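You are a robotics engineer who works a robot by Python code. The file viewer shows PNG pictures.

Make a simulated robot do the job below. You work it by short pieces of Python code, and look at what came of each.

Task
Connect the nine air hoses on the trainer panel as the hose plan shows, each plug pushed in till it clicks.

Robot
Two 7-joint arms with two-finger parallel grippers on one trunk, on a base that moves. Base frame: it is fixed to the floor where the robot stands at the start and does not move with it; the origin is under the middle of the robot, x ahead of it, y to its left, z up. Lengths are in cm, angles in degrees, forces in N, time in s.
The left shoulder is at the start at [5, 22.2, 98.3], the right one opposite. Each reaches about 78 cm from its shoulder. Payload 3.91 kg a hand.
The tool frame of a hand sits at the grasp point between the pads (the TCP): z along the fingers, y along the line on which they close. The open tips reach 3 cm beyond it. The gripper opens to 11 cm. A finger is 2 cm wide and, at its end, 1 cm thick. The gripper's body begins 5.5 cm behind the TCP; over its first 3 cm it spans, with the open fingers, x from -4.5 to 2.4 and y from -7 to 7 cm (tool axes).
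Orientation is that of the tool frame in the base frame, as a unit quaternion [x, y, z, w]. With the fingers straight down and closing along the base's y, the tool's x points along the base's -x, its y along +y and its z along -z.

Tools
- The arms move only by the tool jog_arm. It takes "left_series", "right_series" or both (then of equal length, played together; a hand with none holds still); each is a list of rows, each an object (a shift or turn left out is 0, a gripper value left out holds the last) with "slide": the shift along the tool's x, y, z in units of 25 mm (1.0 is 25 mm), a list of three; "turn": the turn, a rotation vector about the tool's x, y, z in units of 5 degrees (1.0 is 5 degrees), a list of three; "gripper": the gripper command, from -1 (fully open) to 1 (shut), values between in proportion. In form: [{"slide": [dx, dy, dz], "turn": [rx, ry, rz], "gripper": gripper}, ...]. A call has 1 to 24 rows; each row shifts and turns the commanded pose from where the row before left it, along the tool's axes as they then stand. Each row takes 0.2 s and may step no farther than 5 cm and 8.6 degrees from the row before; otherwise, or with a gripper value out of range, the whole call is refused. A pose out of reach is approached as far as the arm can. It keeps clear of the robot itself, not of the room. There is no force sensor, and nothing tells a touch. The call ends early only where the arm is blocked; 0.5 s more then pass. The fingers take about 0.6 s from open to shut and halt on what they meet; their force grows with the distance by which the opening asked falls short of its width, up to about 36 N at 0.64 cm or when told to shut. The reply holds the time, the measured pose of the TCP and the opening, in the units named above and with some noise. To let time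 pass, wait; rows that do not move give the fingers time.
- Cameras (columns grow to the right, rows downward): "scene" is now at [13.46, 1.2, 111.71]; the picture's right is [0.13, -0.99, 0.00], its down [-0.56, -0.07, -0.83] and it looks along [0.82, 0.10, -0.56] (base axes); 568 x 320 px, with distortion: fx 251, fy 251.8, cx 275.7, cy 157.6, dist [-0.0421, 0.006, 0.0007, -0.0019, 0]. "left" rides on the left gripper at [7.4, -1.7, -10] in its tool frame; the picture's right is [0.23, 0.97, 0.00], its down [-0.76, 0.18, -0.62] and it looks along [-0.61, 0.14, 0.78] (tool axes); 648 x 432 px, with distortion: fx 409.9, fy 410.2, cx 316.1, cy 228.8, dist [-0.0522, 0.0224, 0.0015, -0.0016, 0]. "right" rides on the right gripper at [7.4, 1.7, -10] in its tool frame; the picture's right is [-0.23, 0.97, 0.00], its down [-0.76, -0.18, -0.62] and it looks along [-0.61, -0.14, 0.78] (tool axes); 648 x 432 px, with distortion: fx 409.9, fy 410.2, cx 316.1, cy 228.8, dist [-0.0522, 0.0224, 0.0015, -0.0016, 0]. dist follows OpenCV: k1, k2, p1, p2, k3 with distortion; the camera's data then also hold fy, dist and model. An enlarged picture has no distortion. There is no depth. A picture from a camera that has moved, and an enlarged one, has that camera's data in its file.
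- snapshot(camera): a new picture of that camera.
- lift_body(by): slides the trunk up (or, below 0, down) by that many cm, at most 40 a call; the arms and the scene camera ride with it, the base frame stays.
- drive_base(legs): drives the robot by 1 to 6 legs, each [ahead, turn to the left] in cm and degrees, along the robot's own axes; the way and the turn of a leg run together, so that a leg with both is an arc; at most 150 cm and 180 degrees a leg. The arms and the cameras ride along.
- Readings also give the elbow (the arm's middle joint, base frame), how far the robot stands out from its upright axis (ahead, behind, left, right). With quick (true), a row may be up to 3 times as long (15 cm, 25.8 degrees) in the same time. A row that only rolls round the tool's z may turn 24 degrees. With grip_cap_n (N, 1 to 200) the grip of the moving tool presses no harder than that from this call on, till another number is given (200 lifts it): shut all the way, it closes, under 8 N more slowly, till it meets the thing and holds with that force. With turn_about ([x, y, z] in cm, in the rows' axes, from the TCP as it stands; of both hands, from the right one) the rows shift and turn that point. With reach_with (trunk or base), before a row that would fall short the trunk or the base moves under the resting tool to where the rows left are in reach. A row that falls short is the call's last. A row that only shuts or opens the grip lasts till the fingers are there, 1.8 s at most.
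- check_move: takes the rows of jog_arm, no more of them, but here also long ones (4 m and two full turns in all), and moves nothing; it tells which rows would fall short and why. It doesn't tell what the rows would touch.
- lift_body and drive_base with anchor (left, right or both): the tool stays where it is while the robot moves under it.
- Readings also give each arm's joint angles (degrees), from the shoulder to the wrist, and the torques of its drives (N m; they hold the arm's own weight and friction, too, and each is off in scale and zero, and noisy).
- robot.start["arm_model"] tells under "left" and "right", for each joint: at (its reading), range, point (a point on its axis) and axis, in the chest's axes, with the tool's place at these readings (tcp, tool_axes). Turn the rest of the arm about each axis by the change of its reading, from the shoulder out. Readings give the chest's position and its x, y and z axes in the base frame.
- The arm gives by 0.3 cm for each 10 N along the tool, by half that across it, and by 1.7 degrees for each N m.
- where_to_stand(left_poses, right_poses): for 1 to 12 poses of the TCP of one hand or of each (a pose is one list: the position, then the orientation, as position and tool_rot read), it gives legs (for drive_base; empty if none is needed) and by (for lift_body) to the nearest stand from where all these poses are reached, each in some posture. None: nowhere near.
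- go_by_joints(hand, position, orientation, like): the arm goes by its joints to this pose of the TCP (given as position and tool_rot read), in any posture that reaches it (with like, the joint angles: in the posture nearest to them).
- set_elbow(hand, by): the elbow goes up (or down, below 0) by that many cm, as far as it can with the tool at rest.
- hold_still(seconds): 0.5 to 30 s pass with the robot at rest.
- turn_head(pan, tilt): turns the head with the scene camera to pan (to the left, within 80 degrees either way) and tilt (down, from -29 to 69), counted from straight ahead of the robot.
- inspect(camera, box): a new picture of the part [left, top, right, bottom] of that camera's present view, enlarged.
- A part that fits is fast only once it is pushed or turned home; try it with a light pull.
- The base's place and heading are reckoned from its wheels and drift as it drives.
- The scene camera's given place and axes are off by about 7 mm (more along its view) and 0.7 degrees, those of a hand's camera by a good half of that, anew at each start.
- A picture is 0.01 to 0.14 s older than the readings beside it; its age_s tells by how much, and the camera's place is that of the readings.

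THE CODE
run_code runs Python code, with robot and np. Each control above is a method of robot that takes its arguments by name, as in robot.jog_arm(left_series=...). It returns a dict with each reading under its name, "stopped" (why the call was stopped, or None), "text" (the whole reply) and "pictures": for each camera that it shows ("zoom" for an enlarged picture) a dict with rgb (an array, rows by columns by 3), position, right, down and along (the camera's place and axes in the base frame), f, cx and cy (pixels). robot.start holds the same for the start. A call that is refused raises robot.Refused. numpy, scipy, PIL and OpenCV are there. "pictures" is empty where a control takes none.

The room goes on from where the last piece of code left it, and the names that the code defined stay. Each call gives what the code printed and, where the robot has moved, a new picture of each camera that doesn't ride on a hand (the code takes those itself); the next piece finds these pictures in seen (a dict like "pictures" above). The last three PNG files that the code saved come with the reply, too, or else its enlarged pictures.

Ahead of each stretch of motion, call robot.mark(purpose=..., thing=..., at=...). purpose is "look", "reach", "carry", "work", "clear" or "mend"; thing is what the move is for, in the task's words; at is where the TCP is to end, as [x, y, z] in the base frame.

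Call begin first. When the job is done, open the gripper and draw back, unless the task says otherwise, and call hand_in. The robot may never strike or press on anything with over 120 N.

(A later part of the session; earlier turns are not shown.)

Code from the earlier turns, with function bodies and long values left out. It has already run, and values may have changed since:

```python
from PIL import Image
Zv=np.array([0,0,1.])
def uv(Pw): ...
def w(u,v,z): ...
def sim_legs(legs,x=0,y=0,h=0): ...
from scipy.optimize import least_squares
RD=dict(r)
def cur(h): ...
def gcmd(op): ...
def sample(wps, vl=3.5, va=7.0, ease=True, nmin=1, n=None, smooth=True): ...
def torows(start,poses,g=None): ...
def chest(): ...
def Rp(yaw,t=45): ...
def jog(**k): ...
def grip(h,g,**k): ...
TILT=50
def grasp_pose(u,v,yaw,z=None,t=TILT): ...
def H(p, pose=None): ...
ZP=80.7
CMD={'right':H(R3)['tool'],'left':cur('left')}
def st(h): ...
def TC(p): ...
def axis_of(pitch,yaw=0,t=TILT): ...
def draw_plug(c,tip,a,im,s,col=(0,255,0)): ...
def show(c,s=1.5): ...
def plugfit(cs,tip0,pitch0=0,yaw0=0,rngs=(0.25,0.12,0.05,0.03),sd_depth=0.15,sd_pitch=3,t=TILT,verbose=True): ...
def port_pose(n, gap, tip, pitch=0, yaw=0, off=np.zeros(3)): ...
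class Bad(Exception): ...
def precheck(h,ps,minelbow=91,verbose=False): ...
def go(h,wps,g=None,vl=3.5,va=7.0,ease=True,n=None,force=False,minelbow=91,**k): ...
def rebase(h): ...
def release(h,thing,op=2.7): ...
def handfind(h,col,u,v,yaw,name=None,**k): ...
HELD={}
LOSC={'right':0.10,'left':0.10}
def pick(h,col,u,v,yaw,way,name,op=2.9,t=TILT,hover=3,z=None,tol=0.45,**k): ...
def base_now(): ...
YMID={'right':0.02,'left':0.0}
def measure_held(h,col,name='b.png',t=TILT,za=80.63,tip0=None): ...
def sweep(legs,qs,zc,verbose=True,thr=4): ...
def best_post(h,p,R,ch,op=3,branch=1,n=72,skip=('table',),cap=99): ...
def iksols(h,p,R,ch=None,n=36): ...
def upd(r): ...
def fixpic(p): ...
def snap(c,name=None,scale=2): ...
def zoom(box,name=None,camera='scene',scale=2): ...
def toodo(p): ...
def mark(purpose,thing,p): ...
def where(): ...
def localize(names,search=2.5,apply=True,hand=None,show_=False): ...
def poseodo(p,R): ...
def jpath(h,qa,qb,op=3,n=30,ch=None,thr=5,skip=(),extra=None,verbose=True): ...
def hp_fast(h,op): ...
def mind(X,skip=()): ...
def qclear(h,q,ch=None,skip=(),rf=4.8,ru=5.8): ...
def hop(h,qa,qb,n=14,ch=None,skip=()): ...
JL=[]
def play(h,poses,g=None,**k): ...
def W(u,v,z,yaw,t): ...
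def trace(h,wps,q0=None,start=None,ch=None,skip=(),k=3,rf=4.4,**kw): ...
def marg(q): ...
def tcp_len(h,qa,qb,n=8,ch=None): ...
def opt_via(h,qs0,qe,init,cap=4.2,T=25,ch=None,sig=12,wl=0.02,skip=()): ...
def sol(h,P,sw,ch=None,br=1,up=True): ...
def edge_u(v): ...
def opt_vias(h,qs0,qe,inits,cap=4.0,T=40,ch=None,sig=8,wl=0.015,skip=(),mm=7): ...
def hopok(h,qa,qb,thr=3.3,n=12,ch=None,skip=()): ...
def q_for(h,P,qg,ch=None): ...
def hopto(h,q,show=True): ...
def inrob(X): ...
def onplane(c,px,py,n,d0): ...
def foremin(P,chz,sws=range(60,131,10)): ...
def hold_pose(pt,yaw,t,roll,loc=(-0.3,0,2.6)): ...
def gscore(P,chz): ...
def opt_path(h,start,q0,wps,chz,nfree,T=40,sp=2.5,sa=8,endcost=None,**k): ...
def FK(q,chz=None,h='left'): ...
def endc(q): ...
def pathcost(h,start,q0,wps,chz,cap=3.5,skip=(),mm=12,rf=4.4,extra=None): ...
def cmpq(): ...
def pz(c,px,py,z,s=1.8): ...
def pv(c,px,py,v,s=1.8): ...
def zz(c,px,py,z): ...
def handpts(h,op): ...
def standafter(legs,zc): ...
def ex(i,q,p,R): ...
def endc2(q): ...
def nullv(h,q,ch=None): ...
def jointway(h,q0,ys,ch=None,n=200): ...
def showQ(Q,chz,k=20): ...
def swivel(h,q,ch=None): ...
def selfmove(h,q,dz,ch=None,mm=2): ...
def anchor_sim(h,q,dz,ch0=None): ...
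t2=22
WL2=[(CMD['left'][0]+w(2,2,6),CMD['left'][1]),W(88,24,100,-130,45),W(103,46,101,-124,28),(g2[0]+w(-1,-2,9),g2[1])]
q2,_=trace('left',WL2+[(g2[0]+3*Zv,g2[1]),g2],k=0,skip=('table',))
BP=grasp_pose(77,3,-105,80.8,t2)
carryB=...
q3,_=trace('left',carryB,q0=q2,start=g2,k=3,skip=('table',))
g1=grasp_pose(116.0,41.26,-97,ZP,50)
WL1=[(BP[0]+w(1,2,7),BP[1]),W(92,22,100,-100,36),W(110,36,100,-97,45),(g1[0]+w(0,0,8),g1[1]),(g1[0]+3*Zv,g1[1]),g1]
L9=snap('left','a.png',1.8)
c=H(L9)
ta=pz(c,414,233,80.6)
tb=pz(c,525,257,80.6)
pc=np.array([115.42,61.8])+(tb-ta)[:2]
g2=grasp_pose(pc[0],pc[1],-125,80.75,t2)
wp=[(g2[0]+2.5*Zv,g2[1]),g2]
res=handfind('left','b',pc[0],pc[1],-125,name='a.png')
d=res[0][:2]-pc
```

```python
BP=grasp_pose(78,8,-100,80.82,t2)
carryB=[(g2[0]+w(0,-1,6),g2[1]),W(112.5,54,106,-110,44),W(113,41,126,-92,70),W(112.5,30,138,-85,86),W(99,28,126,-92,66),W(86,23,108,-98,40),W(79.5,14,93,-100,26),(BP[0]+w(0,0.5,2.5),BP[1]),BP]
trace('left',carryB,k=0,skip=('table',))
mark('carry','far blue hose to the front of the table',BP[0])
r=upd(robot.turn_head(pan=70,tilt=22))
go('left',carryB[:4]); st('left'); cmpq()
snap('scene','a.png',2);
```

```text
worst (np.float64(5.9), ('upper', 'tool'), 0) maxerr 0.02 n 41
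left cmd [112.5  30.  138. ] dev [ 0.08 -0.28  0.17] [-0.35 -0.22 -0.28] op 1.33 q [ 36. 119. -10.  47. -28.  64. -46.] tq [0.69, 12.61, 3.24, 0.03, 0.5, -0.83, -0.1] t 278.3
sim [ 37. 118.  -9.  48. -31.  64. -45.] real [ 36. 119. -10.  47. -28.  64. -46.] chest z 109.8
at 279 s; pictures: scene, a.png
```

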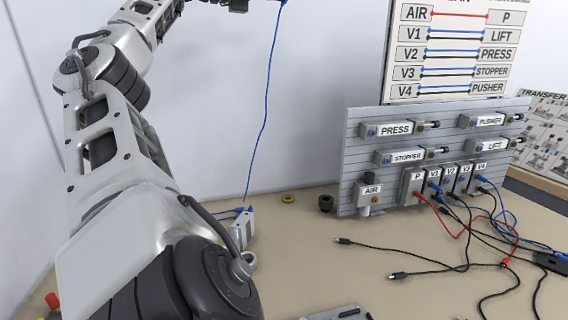

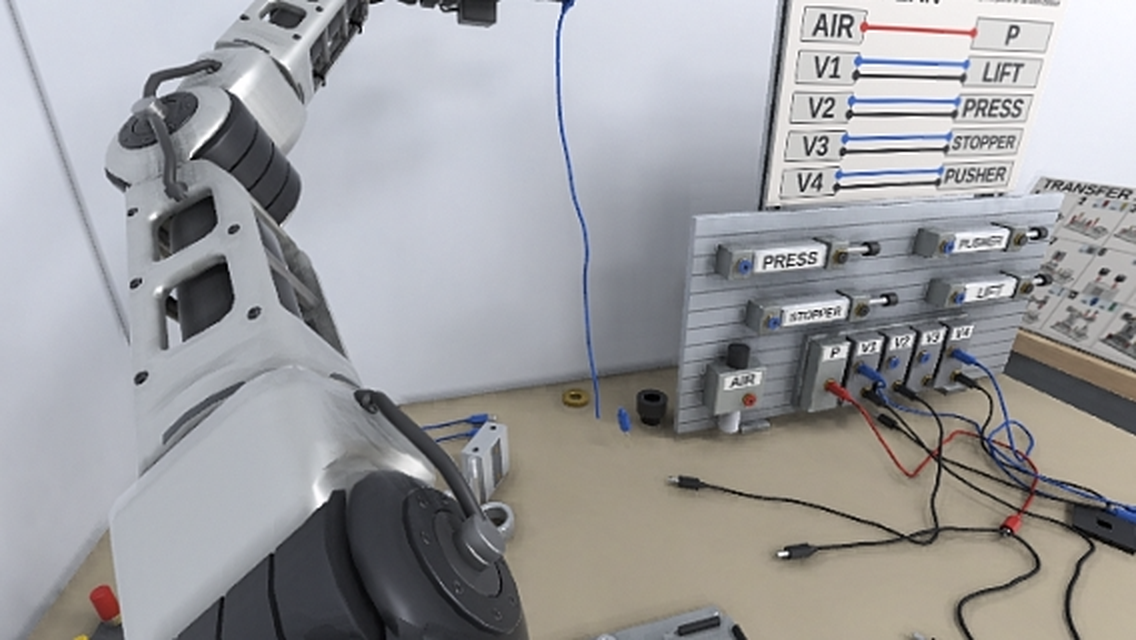

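```python
go('left',[W(108,29,132,-87,79),W(97,28,121,-93,61)]+carryB[5:]); st('left'); cmpq()
r=upd(robot.turn_head(pan=58,tilt=30))
snap('scene','a.png',2); snap('left','b.png',1.3);
```

```text
left cmd [78.13  8.74 83.54] dev [0.14 0.1  0.07] [-0.15 -0.07  0.01] op 1.33 q [-50. 136.  11. 104. -79.  20.  28.] tq [10.82, 5.82, 2.62, -1.71, -0.21, -0.53, -0.02] t 287.0
sim [-48. 144.   4. 104. -64.  12.  19.] real [-50. 136.  11. 104. -79.  20.  28.] chest z 109.9
at 288 s; pictures: scene, a.png, b.png
```

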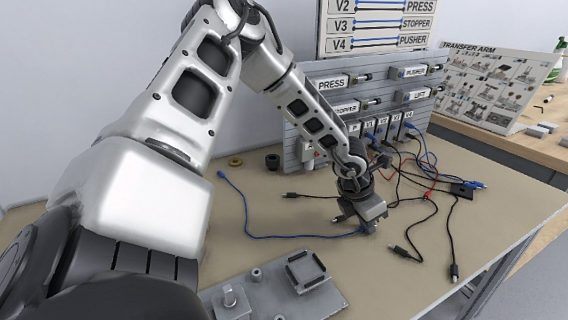

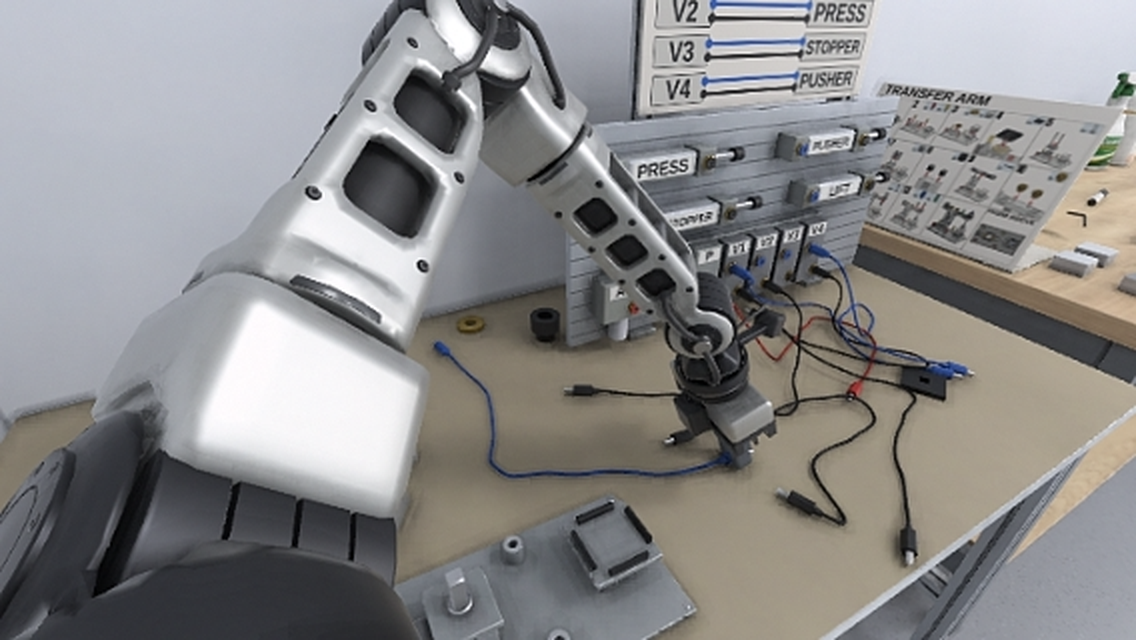

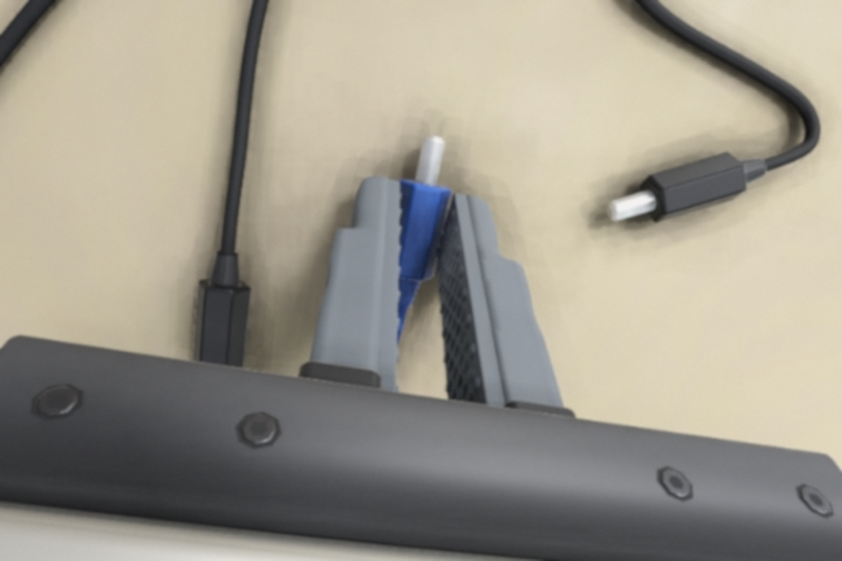

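```python
release('left','far blue hose',op=2.8)
g1=grasp_pose(116.6,40.6,-97,ZP,50)
WL1=[(BP[0]+w(0.5,1,6),BP[1]),W(92,23,100,-100,36),W(110,36,99,-97,46),(g1[0]+w(0,-1,8),g1[1])]
q4,_=trace('left',WL1+[(g1[0]+3*Zv,g1[1]),g1],k=4,skip=('table',))
mark('reach','last blue hose',g1[0])
go('left',WL1); st('left'); cmpq()
L10=snap('left','a.png',1.8)
for a in [(116.6,40.6,-97),(120.1,40.3,-97)]: print(handfind('left','b',*a,name='b.png'))
```

```text
3 [81. 12. 94.] [-21. 124.   3. 114. -75.  34.  17.] e 0.0 m 23 E [ 90.  45. 125.] 11.7 ('hand', 'baseplate')
7 [ 91.  22. 100.] [ 36. 123. -47. 117. -59.  41. -17.] e 0.0 m 24 E [ 90.  60. 123.] 11.0 ('hand', 'press')
11 [101.  30. 100.] [ 61. 128. -73. 102. -43.  49. -51.] e 0.0 m 19 E [ 88.  67. 119.] 9.3 ('hand', 'rod2')
15 [112.  37.  98.] [ 74. 123. -86.  74. -34.  64. -74.] e 0.0 m 23 E [ 89.  67. 114.] 8.2 ('hand', 'block')
19 [117.  42.  86.] [  98.  114. -121.   45.  -22.   71.  -99.] e 0.0 m 26 E [ 92.  63. 107.] 3.5 ('hand', 'block')
21 [117.  43.  83.] [ 109.  112. -135.   39.  -19.   71. -104.] e 0.0 m 11 E [ 92.  61. 105.] 2.0 ('hand', 'block')
worst (np.float64(2.0), ('hand', 'block'), 21) maxerr 0.01 n 22
left cmd [116.84  41.52  90.74] dev [ 0.05 -0.08  0.1 ] [-0.59 -0.29  0.1 ] op 2.83 q [  88.  114. -108.   48.  -24.   72.  -94.] tq [-2.14, 0.33, 4.08, -0.98, 0.58, 0.1, -0.1] t 293.0
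sim [  89.  115. -108.   49.  -26.   72.  -93.] real [  88.  114. -108.   48.  -24.   72.  -94.] chest z 110.0
(array([116.5,  40.7, -95. ]), 0.9051569700241089)
(array([ 121.36,   40.  , -124.  ]), 0.02985319495201111)
at 293 s; pictures: scene, a.png, b.png
```

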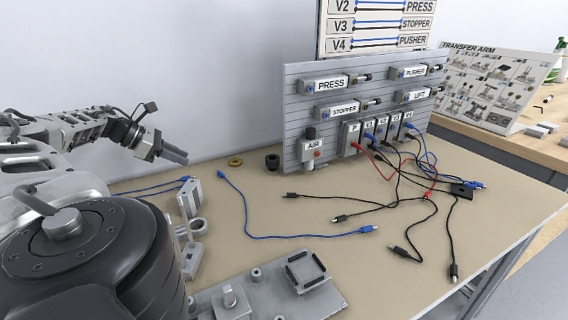

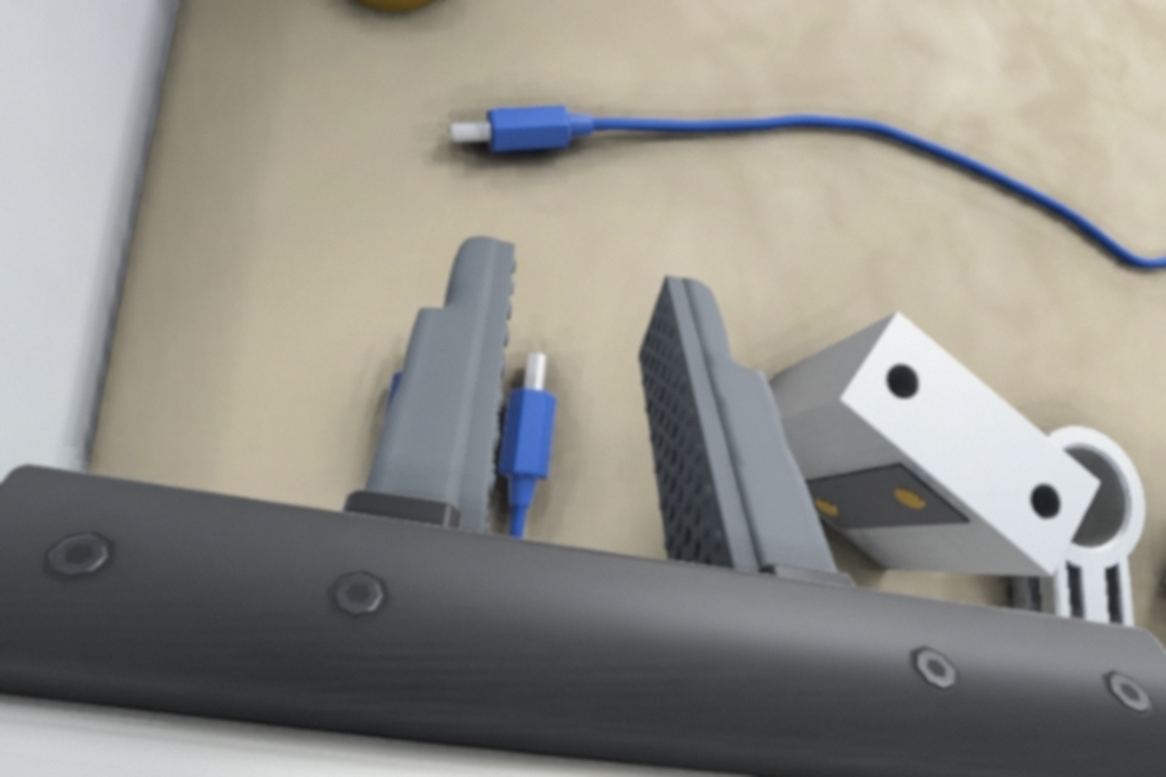

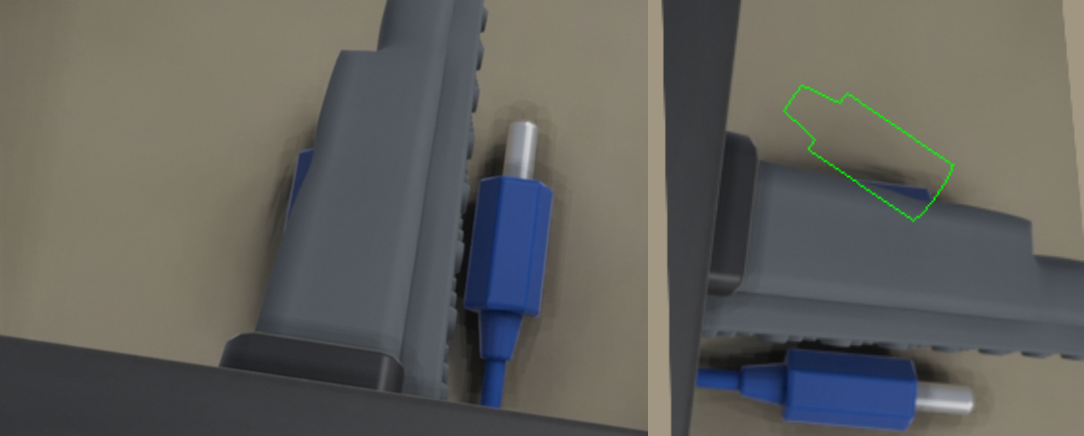

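```python
c=H(L10); print([pz(c,*p_,87.5).tolist() for p_ in [(895,312),(842,398),(1050,575),(1100,483)]])
ok=pick('left','b',116.5,40.7,-95,[],'last blue hose',op=2.8,hover=2.5); print(ok)
```

```text
[[108.4, 38.3, 87.5], [110.0, 40.5, 87.5], [104.7, 44.5, 87.5], [102.9, 42.3, 87.5]]
left cmd [116.67  42.63  82.74] dev [ 0.04 -0.06  0.2 ] [-0.12 -0.13  0.35] op 2.83 q [ 105.  113. -132.   43.  -18.   68. -103.] tq [-2.26, -3.18, 3.41, -0.98, 0.55, 0.04, -0.07] t 294.3
found ax 0.14 lat -0.01 dyaw 0 sc 0.81
opening 1.34
plug tip [0.49 0.16 6.62] pitch 0.0 yaw -0.5 depth shift 1.85 med res 0.15 outl 1 / 27
prior [1.2  0.   4.92] z 82.96 82.74
True
at 295 s; pictures: scene, a.png, b.png
```

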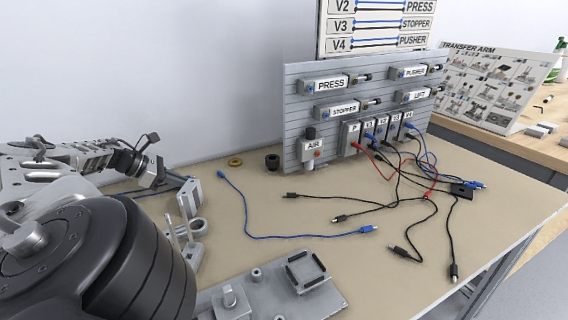

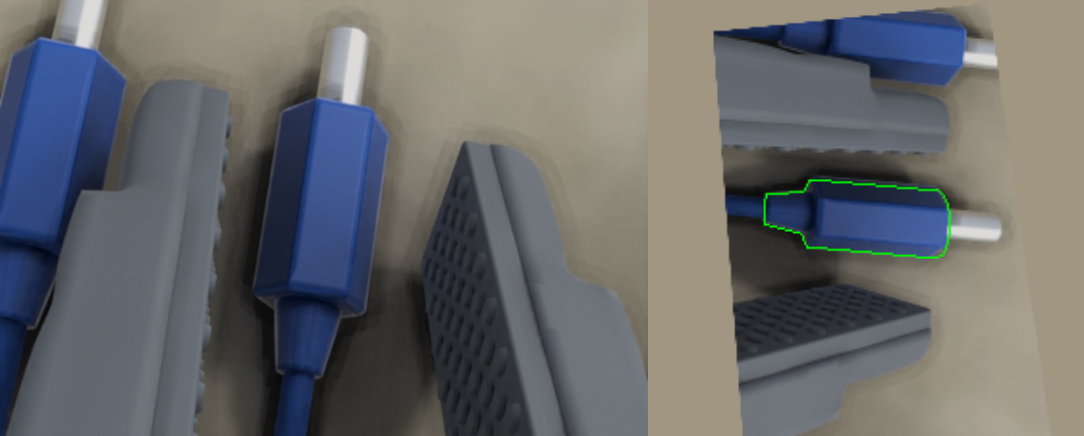

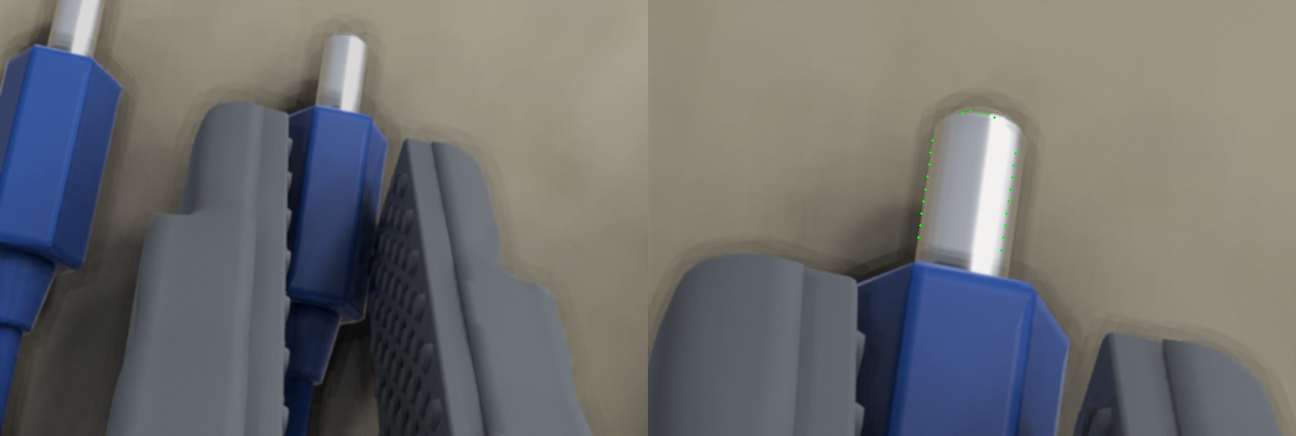

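```python
print(LOSC,YMID)
Hd=HELD['left']; tip0=Hd['prior']-LOSC['left']*Hd['los']; cg=TC(Hd['G'])
x=plugfit([cg],tip0,sd_pitch=0.5,rngs=(0.025,0.02,0.015),sd_depth=0.1)
im=show(cg,2.0); draw_plug(cg,x[:3],axis_of(x[3],x[4],50),im,2.0); im2=show(cg,2.0); draw_plug(cg,tip0,axis_of(0,0,50),im2,2.0)
Image.fromarray(np.hstack([im[150:600,450:850],im2[150:600,450:850]])).resize((1400,788),Image.LANCZOS).save('a.png')
```

```text
{'right': 0.1, 'left': 0.1} {'right': 0.02, 'left': 0.0}
plug tip [ 1.19 -0.03  4.9 ] pitch 0.0 yaw -0.6 depth shift -0.02 med res 0.09 outl 0 / 27
at 295 s; pictures: a.png
```

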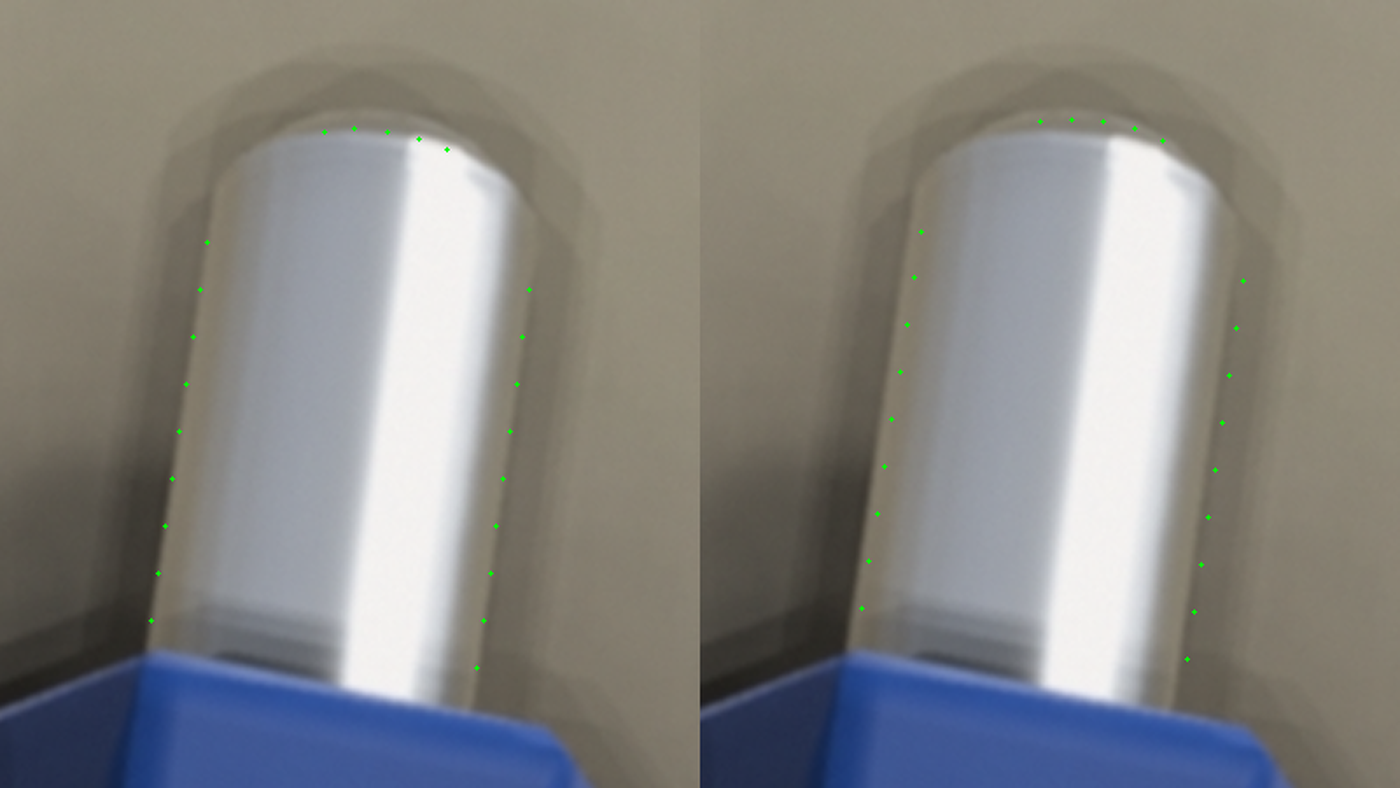

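```python
Hd['tip']=x[:3]+LOSC['left']*Hd['los']; Hd['shift']=-0.02
_measure_held=measure_held
def measure_held(h,col,name='b.png',t=TILT,za=80.63,tip0=None):
    ok=_measure_held(h,col,name,t,za,tip0); Hd=HELD[h]
    if abs(Hd['shift'])>0.22:
        t0=Hd['prior']-LOSC[h]*Hd['los']; cg=TC(Hd['G']); x=plugfit([cg],t0,sd_pitch=0.5,rngs=(0.03,0.02,0.015),sd_depth=0.1,t=t)
        Hd['tip']=x[:3]+LOSC[h]*Hd['los']; Hd['shift']=(x[:3]-t0)@Hd['los']
        im=show(cg,1.5); draw_plug(cg,x[:3],axis_of(x[3],x[4],t),im,1.5); Image.fromarray(im).save(name)
    return abs(Hd['shift'])<0.22
qn=np.array(RD['left_joint angles']); CH=chest()
Q=jointway('left',qn,[[-8,108,48,-32,64,-88],[25,98,50,-62,68,-62],[60,94,54,-88,76,-40],[82,93,64,-102,74,-22],[86,92,92,-102,66,4],[80,78,104,-104,62,22],[72,52,104,-108,62,32]],CH); showQ(Q,CH,14)
wA=[(CMD['left'][0]+w(0,-0.3,3),CMD['left'][1])]+[FK(q,CH) for q in Q[17::14]]
qc,_=trace('left',wA,k=3,skip=('table',))
```

```text
[ 105.  113. -132.   43.  -18.   68. -103.] [117.  43.  83.] [-0.07 -0.76 -0.64] [-0.06 -0.64  0.76] E [ 92.  62. 106.]
[  87.  110. -102.   47.  -27.   65.  -93.] [120.  37.  94.] [ 0.03 -0.79 -0.62] [-0.16 -0.61  0.77] E [ 93.  61. 110.]
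[ 80. 107. -83.  48. -36.  64. -84.] [120.  32. 100.] [ 0.05 -0.81 -0.58] [-0.21 -0.58  0.79] E [ 93.  59. 111.]
[ 76. 103. -68.  49. -46.  65. -75.] [120.  27. 105.] [ 0.06 -0.83 -0.56] [-0.22 -0.55  0.8 ] E [ 94.  57. 112.]
[ 75.  99. -55.  50. -57.  67. -66.] [119.  25. 110.] [ 0.08 -0.85 -0.53] [-0.2  -0.53  0.82] E [ 94.  55. 112.]
[ 76.  97. -44.  51. -67.  69. -58.] [119.  24. 114.] [ 0.12 -0.87 -0.47] [-0.17 -0.49  0.86] E [ 94.  55. 112.]
[ 78.  95. -33.  52. -77.  73. -50.] [118.  25. 120.] [ 0.16 -0.9  -0.41] [-0.12 -0.43  0.89] E [ 94.  54. 112.]
[ 80.  94. -22.  54. -86.  76. -42.] [118.  27. 125.] [ 0.22 -0.92 -0.32] [-0.06 -0.34  0.94] E [ 94.  54. 112.]
[ 82.  93. -11.  57. -96.  75. -32.] [118.  31. 131.] [ 0.34 -0.93 -0.15] [-0.01 -0.17  0.99] E [ 94.  54. 112.]
[  79.   93.    3.   64. -102.   74.  -22.] [116.  35. 138.] [ 0.41 -0.91  0.03] [-0.    0.03  1.  ] E [ 94.  54. 112.]
[  80.   93.    5.   76. -102.   71.  -10.] [110.  35. 143.] [ 0.37 -0.91  0.19] [-0.04  0.19  0.98] E [ 94.  54. 112.]
[  79.   92.    7.   90. -102.   67.    2.] [101.  35. 147.] [ 0.28 -0.9   0.34] [-0.09  0.32  0.94] E [ 94.  54. 112.]
[  77.   86.    6.  101. -103.   63.   15.] [ 93.  30. 147.] [ 0.11 -0.92  0.38] [0.01 0.38 0.93] E [ 94.  50. 111.]
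[  65.   73.   14.  104. -105.   62.   25.] [ 90.  22. 143.] [-0.05 -0.94  0.33] [0.28 0.3  0.91] E [ 94.  44. 108.]
[  45.   56.   28.  104. -107.   62.   31.] [ 92.  14. 132.] [-0.1  -0.96  0.26] [0.62 0.14 0.77] E [ 90.  40. 100.]
[  40.   52.   32.  104. -108.   62.   32.] [ 93.  13. 129.] [-0.09 -0.97  0.24] [0.69 0.11 0.71] E [89. 40. 98.]
2 [118.  40.  90.] [  89.  113. -110.   50.  -22.   65.  -96.] e 0.0 m 33 E [ 92.  63. 109.] 3.9 ('hand', 'wall')
5 [120.  33.  98.] [ 80. 108. -89.  48. -31.  64. -88.] e 0.0 m 39 E [ 93.  60. 111.] 1.6 ('hand', 'wall')
8 [119.  27. 106.] [ 73. 102. -64.  49. -47.  65. -74.] e 0.0 m 44 E [ 94.  57. 112.] 2.3 ('hand', 'wall')
11 [119.  24. 116.] [ 71.  97. -38.  51. -67.  69. -56.] e 0.0 m 45 E [ 94.  55. 112.] 3.8 ('hand', 'wall')
14 [118.  27. 125.] [ 70.  97. -18.  54. -81.  73. -41.] e 0.0 m 42 E [ 94.  55. 113.] 5.3 ('hand', 'wall')
17 [118.  33. 134.] [ 71. 102. -10.  59. -83.  66. -29.] e 0.0 m 44 E [ 93.  58. 114.] 6.7 ('hand', 'wall')
20 [112.  35. 142.] [ 75. 105.  -8.  72. -85.  59. -14.] e 0.0 m 41 E [ 93.  59. 114.] 11.5 ('upper', 'tool')
23 [103.  35. 147.] [ 77. 107.  -6.  87. -87.  54.   1.] e 0.0 m 40 E [ 93.  60. 114.] 11.4 ('upper', 'tool')
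26 [ 94.  31. 147.] [ 77. 103.  -7. 101. -90.  48.  18.] e 0.0 m 43 E [ 93.  59. 113.] 11.5 ('upper', 'tool')
29 [ 91.  22. 143.] [ 77.  96. -16. 103. -91.  40.  29.] e 0.0 m 40 E [ 94.  55. 112.] 10.6 ('upper', 'rod1')
32 [ 91.  16. 136.] [ 74. 101. -35. 106. -83.  21.  39.] e 0.0 m 38 E [ 94.  57. 113.] 11.5 ('upper', 'rod1')
35 [ 93.  13. 129.] [ 81. 102. -54. 104. -61.  13.  24.] e 0.0 m 40 E [ 94.  57. 112.] 11.0 ('upper', 'rod1')
worst (np.float64(1.6), ('hand', 'wall'), 5) maxerr 0.02 n 36
at 295 s; pictures: none, as the robot has not moved
```

```python
x0,y0,h0=base_now()
def legs_to(goal_uvh,uline=36.5,r=None):
    # S-curve onto a line parallel to the edge, then a left arc to the goal
    gu,gv,gh=goal_uvh
    def f(p):
        x,y,h=sim_legs([[p[0],p[1]],[p[0],-p[1]+(-92.7-(h0-12.5))],[p[2],gh+92.7]],x0,y0,h0); b=uv([x,y,0]); return [b[0]-gu,b[1]-gv]
    s=least_squares(lambda p:f([p[0],p[1],11.0]),[30,-15]); p=s.x
    return [[round(p[0],2),round(p[1],2)],[round(p[0],2),round(-p[1]+(-92.7-(h0-12.5)),2)],[11.0,round(gh+92.7,2)]]
legs=legs_to((43.4,-16,0)); print(legs)
xx,yy,hh=x0,y0,h0
for a,t_ in legs:
    for i in range(4):
        xx,yy,hh=sim_legs([[a/4,t_/4]],xx,yy,hh); b=uv([xx,yy,0]); print(b[:2].round(1),round(hh-12.5),'d %.1f'%(edge_u(b[1])-b[0]),end=' | ')
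print()
CH4=standafter(legs,104)
lift1=[(CMD['left'][0]+w(0,-0.3,3),CMD['left'][1]),W(117,36,100,-92,53),W(116,30,120,-86,66),W(113,31,138,-78,92),W(101,31,145,-80,104),W(82,27,146,-90,106)]
qc,_=trace('left',lift1,k=4,skip=('table',)); print(sweep(legs,{'left':qc,'right':np.array(RD['right_joint angles'])},110,thr=6))
s4=FK(qc,CH4); print('after',uv(s4[0]).round(),uv(s4[1][:,2]).round(2))
PP=port_pose('v2b',1.3,HELD['left']['tip'])
down=[W(89,22,133,-5,88),W(90,6,117,-5,68),W(90,-11,101,-3,54),(PP[0]+w(-1.5,0,2),PP[1]),PP]
qi,_=trace('left',down,q0=qc,start=s4,ch=CH4,k=3,skip=('table','valves'))
```

```text
[[np.float64(31.8), np.float64(-13.52)], [np.float64(31.8), np.float64(7.35)], [11.0, 92.7]]
[42.2 46.4] -90 d 18.7 | [42.  38.5] -93 d 18.6 | [41.3 30.6] -97 d 18.9 | [40.1 22.7] -100 d 19.7 | [38.9 14.8] -98 d 20.6 | [37.9  7. ] -96 d 21.2 | [37.1 -1. ] -95 d 21.6 | [36.6 -8.9] -93 d 21.7 | [ 37.  -11.6] -70 d 21.2 | [ 38.5 -13.9] -46 d 19.6 | [ 40.7 -15.5] -23 d 17.3 | [ 43.4 -16. ] 0 d 14.6 | 
3 [117.  39.  94.] [ 81. 116. -99.  56. -24.  66. -86.] e 0.0 m 30 E [ 91.  64. 111.] 5.2 ('hand', 'wall')
7 [117.  33. 107.] [ 69. 116. -71.  61. -30.  65. -68.] e 0.0 m 30 E [ 91.  63. 115.] 5.7 ('hand', 'wall')
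11 [116.  30. 120.] [ 55. 115. -42.  56. -36.  67. -53.] e 0.0 m 32 E [ 91.  61. 118.] 6.5 ('hand', 'wall')
15 [114.  31. 134.] [ 51. 118. -25.  58. -34.  56. -44.] e 0.0 m 28 E [ 90.  62. 120.] 9.1 ('hand', 'wall')
19 [106.  31. 144.] [ 56. 126. -22.  76. -32.  39. -32.] e 0.0 m 20 E [ 88.  66. 121.] 13.3 ('upper', 'tool')
23 [ 93.  30. 146.] [ 58. 138. -21. 100. -30.  23. -18.] e 0.0 m 9 E [ 84.  70. 123.] 12.6 ('upper', 'wallL')
27 [ 82.  27. 146.] [ 52. 147. -14. 112. -26.  11.  -9.] e 0.0 m 0 E [ 80.  70. 126.] 11.9 ('upper', 'wallL')
worst (np.float64(2.3), ('hand', 'block'), 0) maxerr 0.00 n 28
end [ 43.4  -16.01] 0.0068033468777191075
{}
after [ 73.  22. 140.] [ 0.96 -0.06  0.28]
2 [ 84.  23. 137.] [ 32. 143.  -8. 104. -26.  10. -10.] e 0.0 m 3 E [ 38.  24. 125.] 25.5 ('hand', 'plan')
5 [ 90.  22. 132.] [ 19. 145.  -4. 101. -26.  12.  -9.] e 0.0 m 2 E [ 42.  24. 128.] 20.2 ('hand', 'plan')
8 [ 90.  14. 124.] [ 15. 147.   3. 114. -74.  14.  45.] e 0.0 m 0 E [ 44.  22. 129.] 15.2 ('hand', 'plan')
11 [ 90.   5. 116.] [   4.  147.   20.  124. -100.   29.   80.] e 0.0 m 0 E [ 49.  22. 129.] 9.7 ('hand', 'press')
14 [ 90.  -2. 109.] [ -18.  147.   43.  128. -111.   49.   96.] e 0.0 m 0 E [ 58.  21. 128.] 7.3 ('hand', 'press')
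17 [ 90. -10. 102.] [ -66.  147.   85.  124. -124.   84.   92.] e 1.3 m 0 E [ 72.  21. 114.] 6.8 ('hand', 'stopper')
20 [ 92. -18.  95.] [ -66.  147.   76.  117. -127.   75.  101.] e 12.0 m 0 E [ 72.  21. 114.] 2.7 ('hand', 'stopper')
22 [ 94. -19.  92.] [ -66.  147.   71.  114. -130.   70.  102.] e 13.7 m 0 E [ 72.  21. 114.] 0.7 ('hand', 'stopper')
worst (np.float64(0.7), ('hand', 'stopper'), 22) maxerr 13.73 n 23
at 295 s; pictures: none, as the robot has not moved
```

```python
for ys in ([[0,112,46,-20,66,-98],[30,106,48,-24,66,-88],[48,94,50,-34,68,-72],[68,91,58,-80,72,-36],[82,91,88,-102,68,2],[78,80,110,-104,62,22]],
           [[0,110,46,-18,66,-103],[35,102,48,-18,64,-100],[55,92,52,-28,64,-85],[72,91,66,-75,66,-35],[80,91,92,-100,68,4],[76,76,110,-104,62,24]]):
    Q=jointway('left',qn,ys,CH); showQ(Q,CH,20)
    wA=[(CMD['left'][0]+w(0,-0.3,2.5),CMD['left'][1])]+[FK(q,CH) for q in Q[10::9]]
    qc,_=trace('left',wA,k=6,skip=('table',))
```

```text
[ 105.  113. -132.   43.  -18.   68. -103.] [117.  43.  83.] [-0.07 -0.76 -0.64] [-0.06 -0.64  0.76] E [ 92.  62. 106.]
[ 95. 112. -99.  46. -20.  66. -99.] [121.  36. 100.] [ 0.07 -0.93 -0.36] [-0.21 -0.36  0.91] E [ 92.  62. 109.]
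[ 92. 109. -72.  47. -22.  66. -92.] [120.  32. 116.] [ 0.04 -1.   -0.03] [-0.31 -0.04  0.95] E [ 93.  61. 110.]
[ 89. 101. -50.  49. -27.  67. -82.] [115.  28. 128.] [-0.11 -0.98  0.19] [-0.29  0.22  0.93] E [ 94.  57. 111.]
[ 89.  93. -38.  51. -38.  69. -68.] [111.  25. 132.] [-0.22 -0.95  0.22] [-0.17  0.26  0.95] E [ 94.  53. 112.]
[ 91.  92. -31.  53. -56.  71. -55.] [112.  25. 132.] [-0.13 -0.99  0.1 ] [-0.14  0.11  0.98] E [ 94.  53. 112.]
[ 93.  91. -27.  57. -76.  72. -41.] [113.  26. 132.] [ 0.05 -1.   -0.02] [-0.08 -0.02  1.  ] E [ 94.  53. 112.]
[ 96.  91. -22.  64. -89.  72. -25.] [113.  28. 136.] [ 0.2  -0.98  0.01] [0.   0.01 1.  ] E [ 94.  53. 112.]
[ 99.  91. -18.  79. -99.  70.  -8.] [108.  31. 142.] [ 0.29 -0.95  0.16] [-0.01  0.16  0.99] E [ 94.  53. 112.]
[  99.   90.  -18.   94. -103.   67.    8.] [ 99.  30. 146.] [ 0.23 -0.93  0.28] [-0.03  0.28  0.96] E [ 94.  52. 112.]
[  98.   80.  -20.  110. -104.   62.   22.] [ 83.  24. 146.] [-0.07 -0.94  0.32] [-0.02  0.33  0.95] E [ 94.  47. 113.]
5 [121.  36. 100.] [ 95. 112. -99.  46. -19.  66. -99.] e 0.0 m 34 E [ 92.  62. 109.] 1.2 ('hand', 'wall')
11 [119.  32. 120.] [ 90. 108. -66.  48. -22.  66. -91.] e 0.0 m 39 E [ 93.  60. 111.] 2.1 ('hand', 'wall')
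17 [111.  25. 132.] [ 85.  93. -29.  53. -51.  69. -58.] e 0.0 m 45 E [ 94.  53. 112.] 8.5 ('hand', 'wall')
23 [109.  31. 141.] [ 87.  92.  -9.  76. -96.  69. -10.] e 0.0 m 46 E [ 94.  53. 112.] 10.1 ('upper', 'rod1')
29 [ 90.  27. 146.] [  91.   80.   -7.  103. -107.   69.   15.] e 0.0 m 40 E [ 94.  47. 112.] 9.5 ('upper', 'rod1')
32 [ 83.  24. 146.] [  91.   74.   -9.  110. -107.   68.   20.] e 0.0 m 33 E [ 93.  44. 112.] 9.5 ('upper', 'rod1')
worst (np.float64(0.9), ('hand', 'wall'), 7) maxerr 0.02 n 33
[ 105.  113. -132.   43.  -18.   68. -103.] [117.  43.  83.] [-0.07 -0.76 -0.64] [-0.06 -0.64  0.76] E [ 92.  62. 106.]
[ 101.  110. -103.   46.  -18.   66. -103.] [120.  34. 100.] [ 0.02 -0.95 -0.31] [-0.26 -0.3   0.92] E [ 92.  61. 108.]
[ 105.  105.  -82.   47.  -18.   64. -102.] [119.  29. 117.] [-0.01 -0.99  0.11] [-0.4   0.1   0.91] E [ 93.  59. 109.]
[110.  97. -66.  49. -20.  64. -96.] [114.  27. 131.] [-0.18 -0.9   0.41] [-0.4   0.44  0.8 ] E [ 94.  55. 110.]
[114.  92. -56.  53. -32.  64. -80.] [109.  26. 138.] [-0.27 -0.86  0.43] [-0.31  0.5   0.81] E [ 94.  53. 111.]
[116.  91. -52.  57. -48.  65. -63.] [109.  27. 139.] [-0.2  -0.92  0.33] [-0.26  0.38  0.89] E [ 94.  53. 111.]
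[118.  91. -49.  62. -67.  66. -45.] [109.  27. 138.] [-0.05 -0.98  0.21] [-0.18  0.22  0.96] E [ 94.  53. 112.]
[120.  91. -46.  70. -81.  66. -27.] [108.  28. 140.] [ 0.08 -0.98  0.16] [-0.09  0.15  0.98] E [ 94.  53. 112.]
[122.  91. -43.  83. -94.  68.  -8.] [104.  29. 143.] [ 0.2  -0.96  0.18] [-0.05  0.17  0.98] E [ 94.  53. 112.]
[ 123.   90.  -43.   96. -101.   67.    9.] [ 97.  29. 145.] [ 0.19 -0.95  0.23] [-0.03  0.23  0.97] E [ 94.  52. 112.]
[ 121.   76.  -45.  110. -104.   62.   24.] [ 79.  23. 147.] [-0.14 -0.95  0.28] [-0.08  0.29  0.95] E [ 93.  46. 116.]
5 [120.  34.  99.] [ 100.  110. -104.   46.  -17.   66. -103.] e 0.0 m 36 E [ 92.  61. 108.] 1.5 ('hand', 'wall')
11 [119.  29. 119.] [ 105.  104.  -79.   47.  -17.   65. -102.] e 0.0 m 42 E [ 93.  58. 109.] 2.0 ('hand', 'wall')
17 [109.  26. 137.] [111.  92. -55.  53. -30.  64. -82.] e 0.0 m 50 E [ 94.  53. 111.] 8.5 ('hand', 'wall')
23 [105.  29. 142.] [118.  91. -40.  81. -93.  67. -11.] e 0.0 m 47 E [ 94.  53. 112.] 9.8 ('upper', 'rod1')
29 [ 86.  25. 146.] [ 118.   81.  -40.  105. -104.   65.   19.] e 0.0 m 38 E [ 94.  48. 114.] 10.8 ('upper', 'rod1')
32 [ 79.  23. 147.] [ 118.   75.  -41.  110. -105.   63.   24.] e 0.0 m 33 E [ 93.  46. 115.] 11.7 ('upper', 'rod1')
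worst (np.float64(1.2), ('hand', 'wall'), 7) maxerr 0.02 n 33
at 295 s; pictures: none, as the robot has not moved
```

```python
ys=[[-10,111,50,-18,66,-103],[12,108,53,-18,65,-103],[38,102,53,-18,64,-100],[56,93,54,-28,64,-85],[72,91,66,-75,66,-35],[80,91,92,-100,68,4],[74,72,110,-104,62,26]]
Q=jointway('left',qn,ys,CH)
wA=[(CMD['left'][0]+w(0,-0.3,2.5),CMD['left'][1])]+[FK(q,CH) for q in Q[10::9]]
qc,_=trace('left',wA,k=3,skip=('table',))
print(sweep(legs,{'left':qc,'right':np.array(RD['right_joint angles'])},110,thr=8))
s4=FK(qc,CH4); print('after',uv(s4[0]).round(),uv(s4[1][:,2]).round(2))
down=[W(89,22,133,-5,92),W(90,6,117,-5,70),W(90,-11,101,-3,54),(PP[0]+w(-1.5,0,2),PP[1]),PP]
qi,_=trace('left',down,q0=qc,start=s4,ch=CH4,k=2,skip=('table','valves'))
```

```text
2 [117.  38.  89.] [ 100.  113. -119.   48.  -18.   67. -102.] e 0.0 m 28 E [ 92.  62. 107.] 3.0 ('hand', 'block')
5 [117.  31.  97.] [ 102.  110. -108.   51.  -17.   66. -103.] e 0.0 m 36 E [ 92.  61. 108.] 3.5 ('hand', 'wall')
8 [117.  28. 107.] [ 105.  109.  -96.   53.  -17.   65. -103.] e 0.0 m 38 E [ 93.  60. 108.] 3.4 ('hand', 'wall')
11 [116.  27. 117.] [ 108.  106.  -85.   53.  -17.   65. -103.] e 0.0 m 41 E [ 93.  59. 108.] 3.6 ('hand', 'wall')
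14 [114.  28. 127.] [ 112.  102.  -74.   53.  -17.   64. -100.] e 0.0 m 45 E [ 94.  57. 109.] 5.0 ('hand', 'wall')
17 [109.  27. 137.] [115.  94. -61.  54. -26.  64. -88.] e 0.0 m 51 E [ 94.  54. 111.] 8.4 ('hand', 'wall')
20 [109.  27. 138.] [118.  91. -51.  60. -57.  65. -55.] e 0.0 m 50 E [ 94.  53. 111.] 9.6 ('upper', 'rod1')
23 [107.  28. 141.] [121.  91. -45.  75. -87.  67. -19.] e 0.0 m 48 E [ 94.  53. 112.] 9.7 ('upper', 'rod1')
26 [ 98.  29. 145.] [ 123.   90.  -42.   95. -101.   68.    7.] e 0.0 m 46 E [ 94.  52. 112.] 9.9 ('upper', 'rod1')
29 [ 89.  25. 146.] [ 122.   82.  -43.  102. -103.   66.   17.] e 0.0 m 41 E [ 94.  49. 114.] 10.9 ('upper', 'rod1')
32 [ 79.  22. 146.] [ 121.   74.  -45.  108. -104.   64.   23.] e 0.0 m 35 E [ 93.  45. 116.] 12.1 ('upper', 'rod1')
34 [ 75.  21. 146.] [ 120.   71.  -46.  110. -105.   63.   26.] e 0.0 m 33 E [ 93.  44. 117.] 12.6 ('upper', 'rod1')
worst (np.float64(2.3), ('hand', 'block'), 0) maxerr 0.02 n 35
end [ 43.4  -16.01] 0.0068033468777191075
{('left', 'upper', 'press'): (8.0, [37.0, -11.0], -72)}
after [ 79.  15. 140.] [ 0.94 -0.25  0.24]
1 [ 84.  19. 138.] [ 116.   73.  -48.  105. -105.   60.   22.] e 0.0 m 38 E [ 57.  34. 110.] 20.6 ('upper', 'post')
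3 [ 88.  22. 134.] [ 112.   74.  -51.  102. -108.   60.   25.] e 0.0 m 41 E [ 57.  34. 109.] 19.9 ('upper', 'post')
5 [ 90.  21. 130.] [ 110.   73.  -54.  106. -110.   63.   30.] e 0.0 m 38 E [ 58.  34. 108.] 19.2 ('hand', 'plan')
7 [ 90.  16. 125.] [ 108.   71.  -57.  114. -114.   69.   39.] e 0.0 m 29 E [ 59.  34. 108.] 15.9 ('hand', 'plan')
9 [ 90.  10. 120.] [ 107.   65.  -60.  122. -118.   77.   51.] e 0.0 m 22 E [ 62.  33. 109.] 12.4 ('hand', 'press')
11 [ 90.   4. 115.] [ 105.   58.  -64.  126. -121.   84.   60.] e 0.0 m 18 E [ 65.  31. 109.] 9.2 ('hand', 'press')
13 [ 90.  -1. 111.] [ 103.   49.  -69.  128. -126.   90.   70.] e 0.0 m 15 E [ 69.  28. 109.] 7.4 ('hand', 'press')
15 [ 90.  -5. 106.] [ 100.   39.  -74.  127. -129.   95.   78.] e 0.0 m 16 E [ 72.  24. 109.] 7.3 ('hand', 'press')
17 [ 90. -10. 102.] [  97.   29.  -79.  123. -132.   97.   84.] e 0.0 m 17 E [ 75.  19. 108.] 7.0 ('hand', 'stopper')
19 [ 91. -16.  97.] [  94.   17.  -83.  114. -136.   97.   88.] e 0.0 m 18 E [ 77.  13. 106.] 5.9 ('hand', 'stopper')
21 [ 93. -19.  93.] [  90.   12.  -87.  105. -139.   92.   88.] e 0.0 m 23 E [ 78.  11. 104.] 5.9 ('hand', 'stopper')
22 [ 94. -19.  92.] [  89.   12.  -88.  104. -140.   90.   87.] e 0.0 m 23 E [ 78.  11. 104.] 6.1 ('hand', 'stopper')
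worst (np.float64(5.5), ('hand', 'stopper'), 20) maxerr 0.00 n 23
at 295 s; pictures: none, as the robot has not moved
```

```python
def go2(wl,wr,gl=None,gr=None,vl=3.5,va=7.0,minelbow=91):
    nl=len(sample([CMD['left']]+list(wl),vl,va)); nr=len(sample([CMD['right']]+list(wr),vl,va)); n=max(nl,nr)
    P={}
    for h_,wp,k in (('left',wl,nl),('right',wr,nr)):
        k=min(n,int(k*1.5)); ps=sample([CMD[h_]]+list(wp),vl,va,n=k if k not in(nl,nr) or k!=(nl if h_=='left' else nr) else None); P[h_]=ps+[ps[-1]]*(n-len(ps))
        if not precheck(h_,ps,minelbow): raise Bad('path not ok '+h_)
    rows={h_:torows(CMD[h_],P[h_],g) for h_,g in(('left',gl),('right',gr))}
    qa={h_:np.array(RD[h_+'_joint angles']) for h_ in P}; ch_=chest()
    nch=int(np.ceil(n/24)); sz=int(np.ceil(n/nch))
    for i in range(0,n,sz):
        r=jog(left_series=rows['left'][i:i+sz],right_series=rows['right'][i:i+sz])
        if r['stopped']:
            for h_ in P: CMD[h_]=cur(h_)
            raise Bad('stopped')
    for h_ in ('right','left'):
        CMD[h_]=P[h_][-1]; JL.append(dict(h=h_,q0=qa[h_],poses=P[h_],q1=np.array(RD[h_+'_joint angles']),ch=ch_))
    return r
def robpose(a,l,dz,yaw,t):
    c,Rc=chest(); hd=base_now()[2]-12.5; return (c+Rc@np.array([a,l,dz]),Rp(hd+yaw,t))
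rebase('right'); c_,Rc_=chest(); print(Rc_.T@(CMD['right'][0]-c_),Rc_.T@CMD['right'][1][:,2],Rc_.T@CMD['right'][1][:,0])
RR=robpose(30,-30,-3,60,50); trace('right',[RR],k=3)
mark('carry','last blue hose to V2',PP[0])
go2(wA,[RR]); st('left'); cmpq(); st('right')
snap('scene','a.png',2);
```

```text
[ 33.49 -11.86  -7.94] [-0.19  0.65 -0.74] [0.68 0.63 0.38]
2 [ 25.  21. 104.] [ 92.  80. -74. 128. -53.  71.  -6.] e 0.0 m 15 E [ -8.  40. 111.] 34.0 ('upper', 'wallL')
5 [ 17.  22. 106.] [ 94. 103. -72. 131. -49.  69. -29.] e 0.0 m 13 E [-10.  51. 110.] 31.9 ('upper', 'wallL')
7 [ 14.  23. 107.] [ 96. 110. -73. 130. -46.  68. -39.] e 0.0 m 14 E [ -9.  55. 110.] 28.7 ('upper', 'wallL')
worst (np.float64(28.7), ('upper', 'wallL'), 7) maxerr 0.00 n 8
left cmd [ 75.25  20.85 146.2 ] dev [ 0.14 -0.25  0.12] [-0.31  0.06 -0.34] op 1.34 q [ 119.   70.  -43.  108. -105.   64.   24.] tq [5.16, -3.14, 1.49, -2.16, -0.49, -0.87, -0.11] t 303.8
sim [ 120.   71.  -46.  110. -105.   63.   26.] real [ 119.   70.  -43.  108. -105.   64.   24.] chest z 109.5
right cmd [ 13.89  22.73 106.95] dev [-0.17 -0.1  -0.16] [-0.15 -0.02  0.13] op 2.91 q [ 95. 110. -72. 129. -46.  68. -39.] tq [1.58, -0.34, 3.43, -2.45, 0.76, -0.81, -0.03] t 303.8
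at 305 s; pictures: scene, a.png
```

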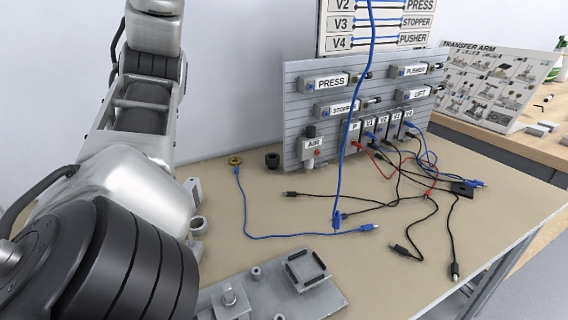

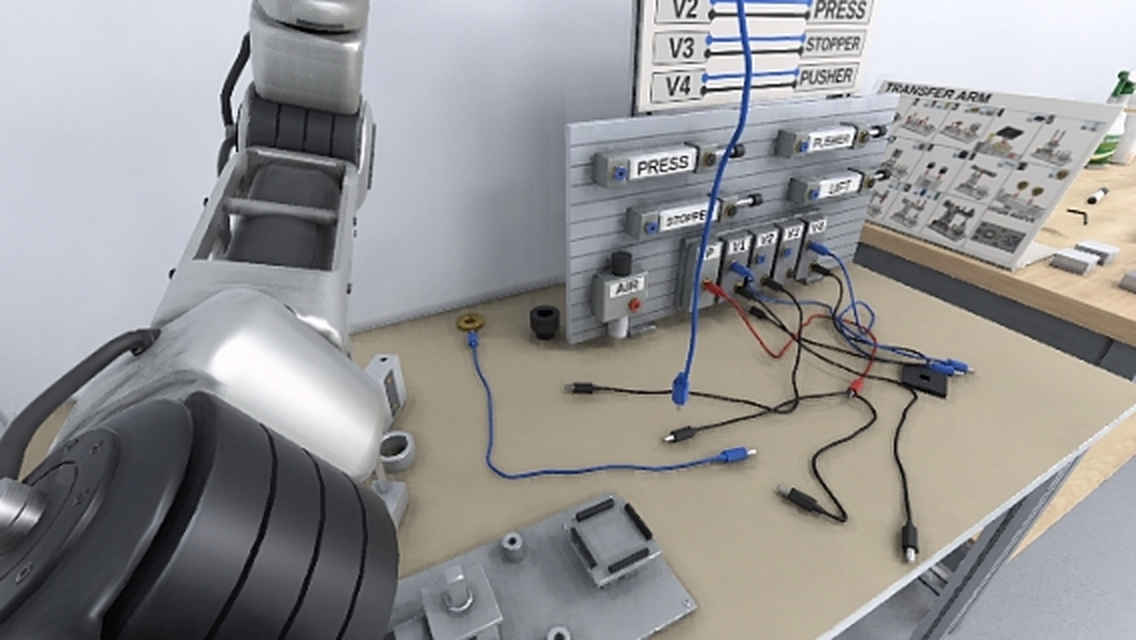

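```python
x0,y0,h0=base_now(); legs=legs_to((43.4,-16,0)); legs=[[float(a),float(b)] for a,b in legs]; print(legs)
print(sweep(legs,{h_:np.array(RD[h_+'_joint angles']) for h_ in('left','right')},109.5,thr=8))
r=upd(robot.drive_base(legs=legs)); print(r['stopped']); where()
r=upd(robot.turn_head(pan=8,tilt=38))
S22=snap('scene','a.png',2)
```

```text
[[31.8, -13.52], [31.8, 7.35], [11.0, 92.7]]
end [ 43.4  -16.01] 0.0068033468777191075
{('left', 'upper', 'press'): (7.8, [37.0, -11.0], -72)}
None
base [ 42.78 -16.75] heading -1.3 chest z 109.5 [39.1, 29.3, 56.6, 57.0]
at 318 s; pictures: scene, a.png
```

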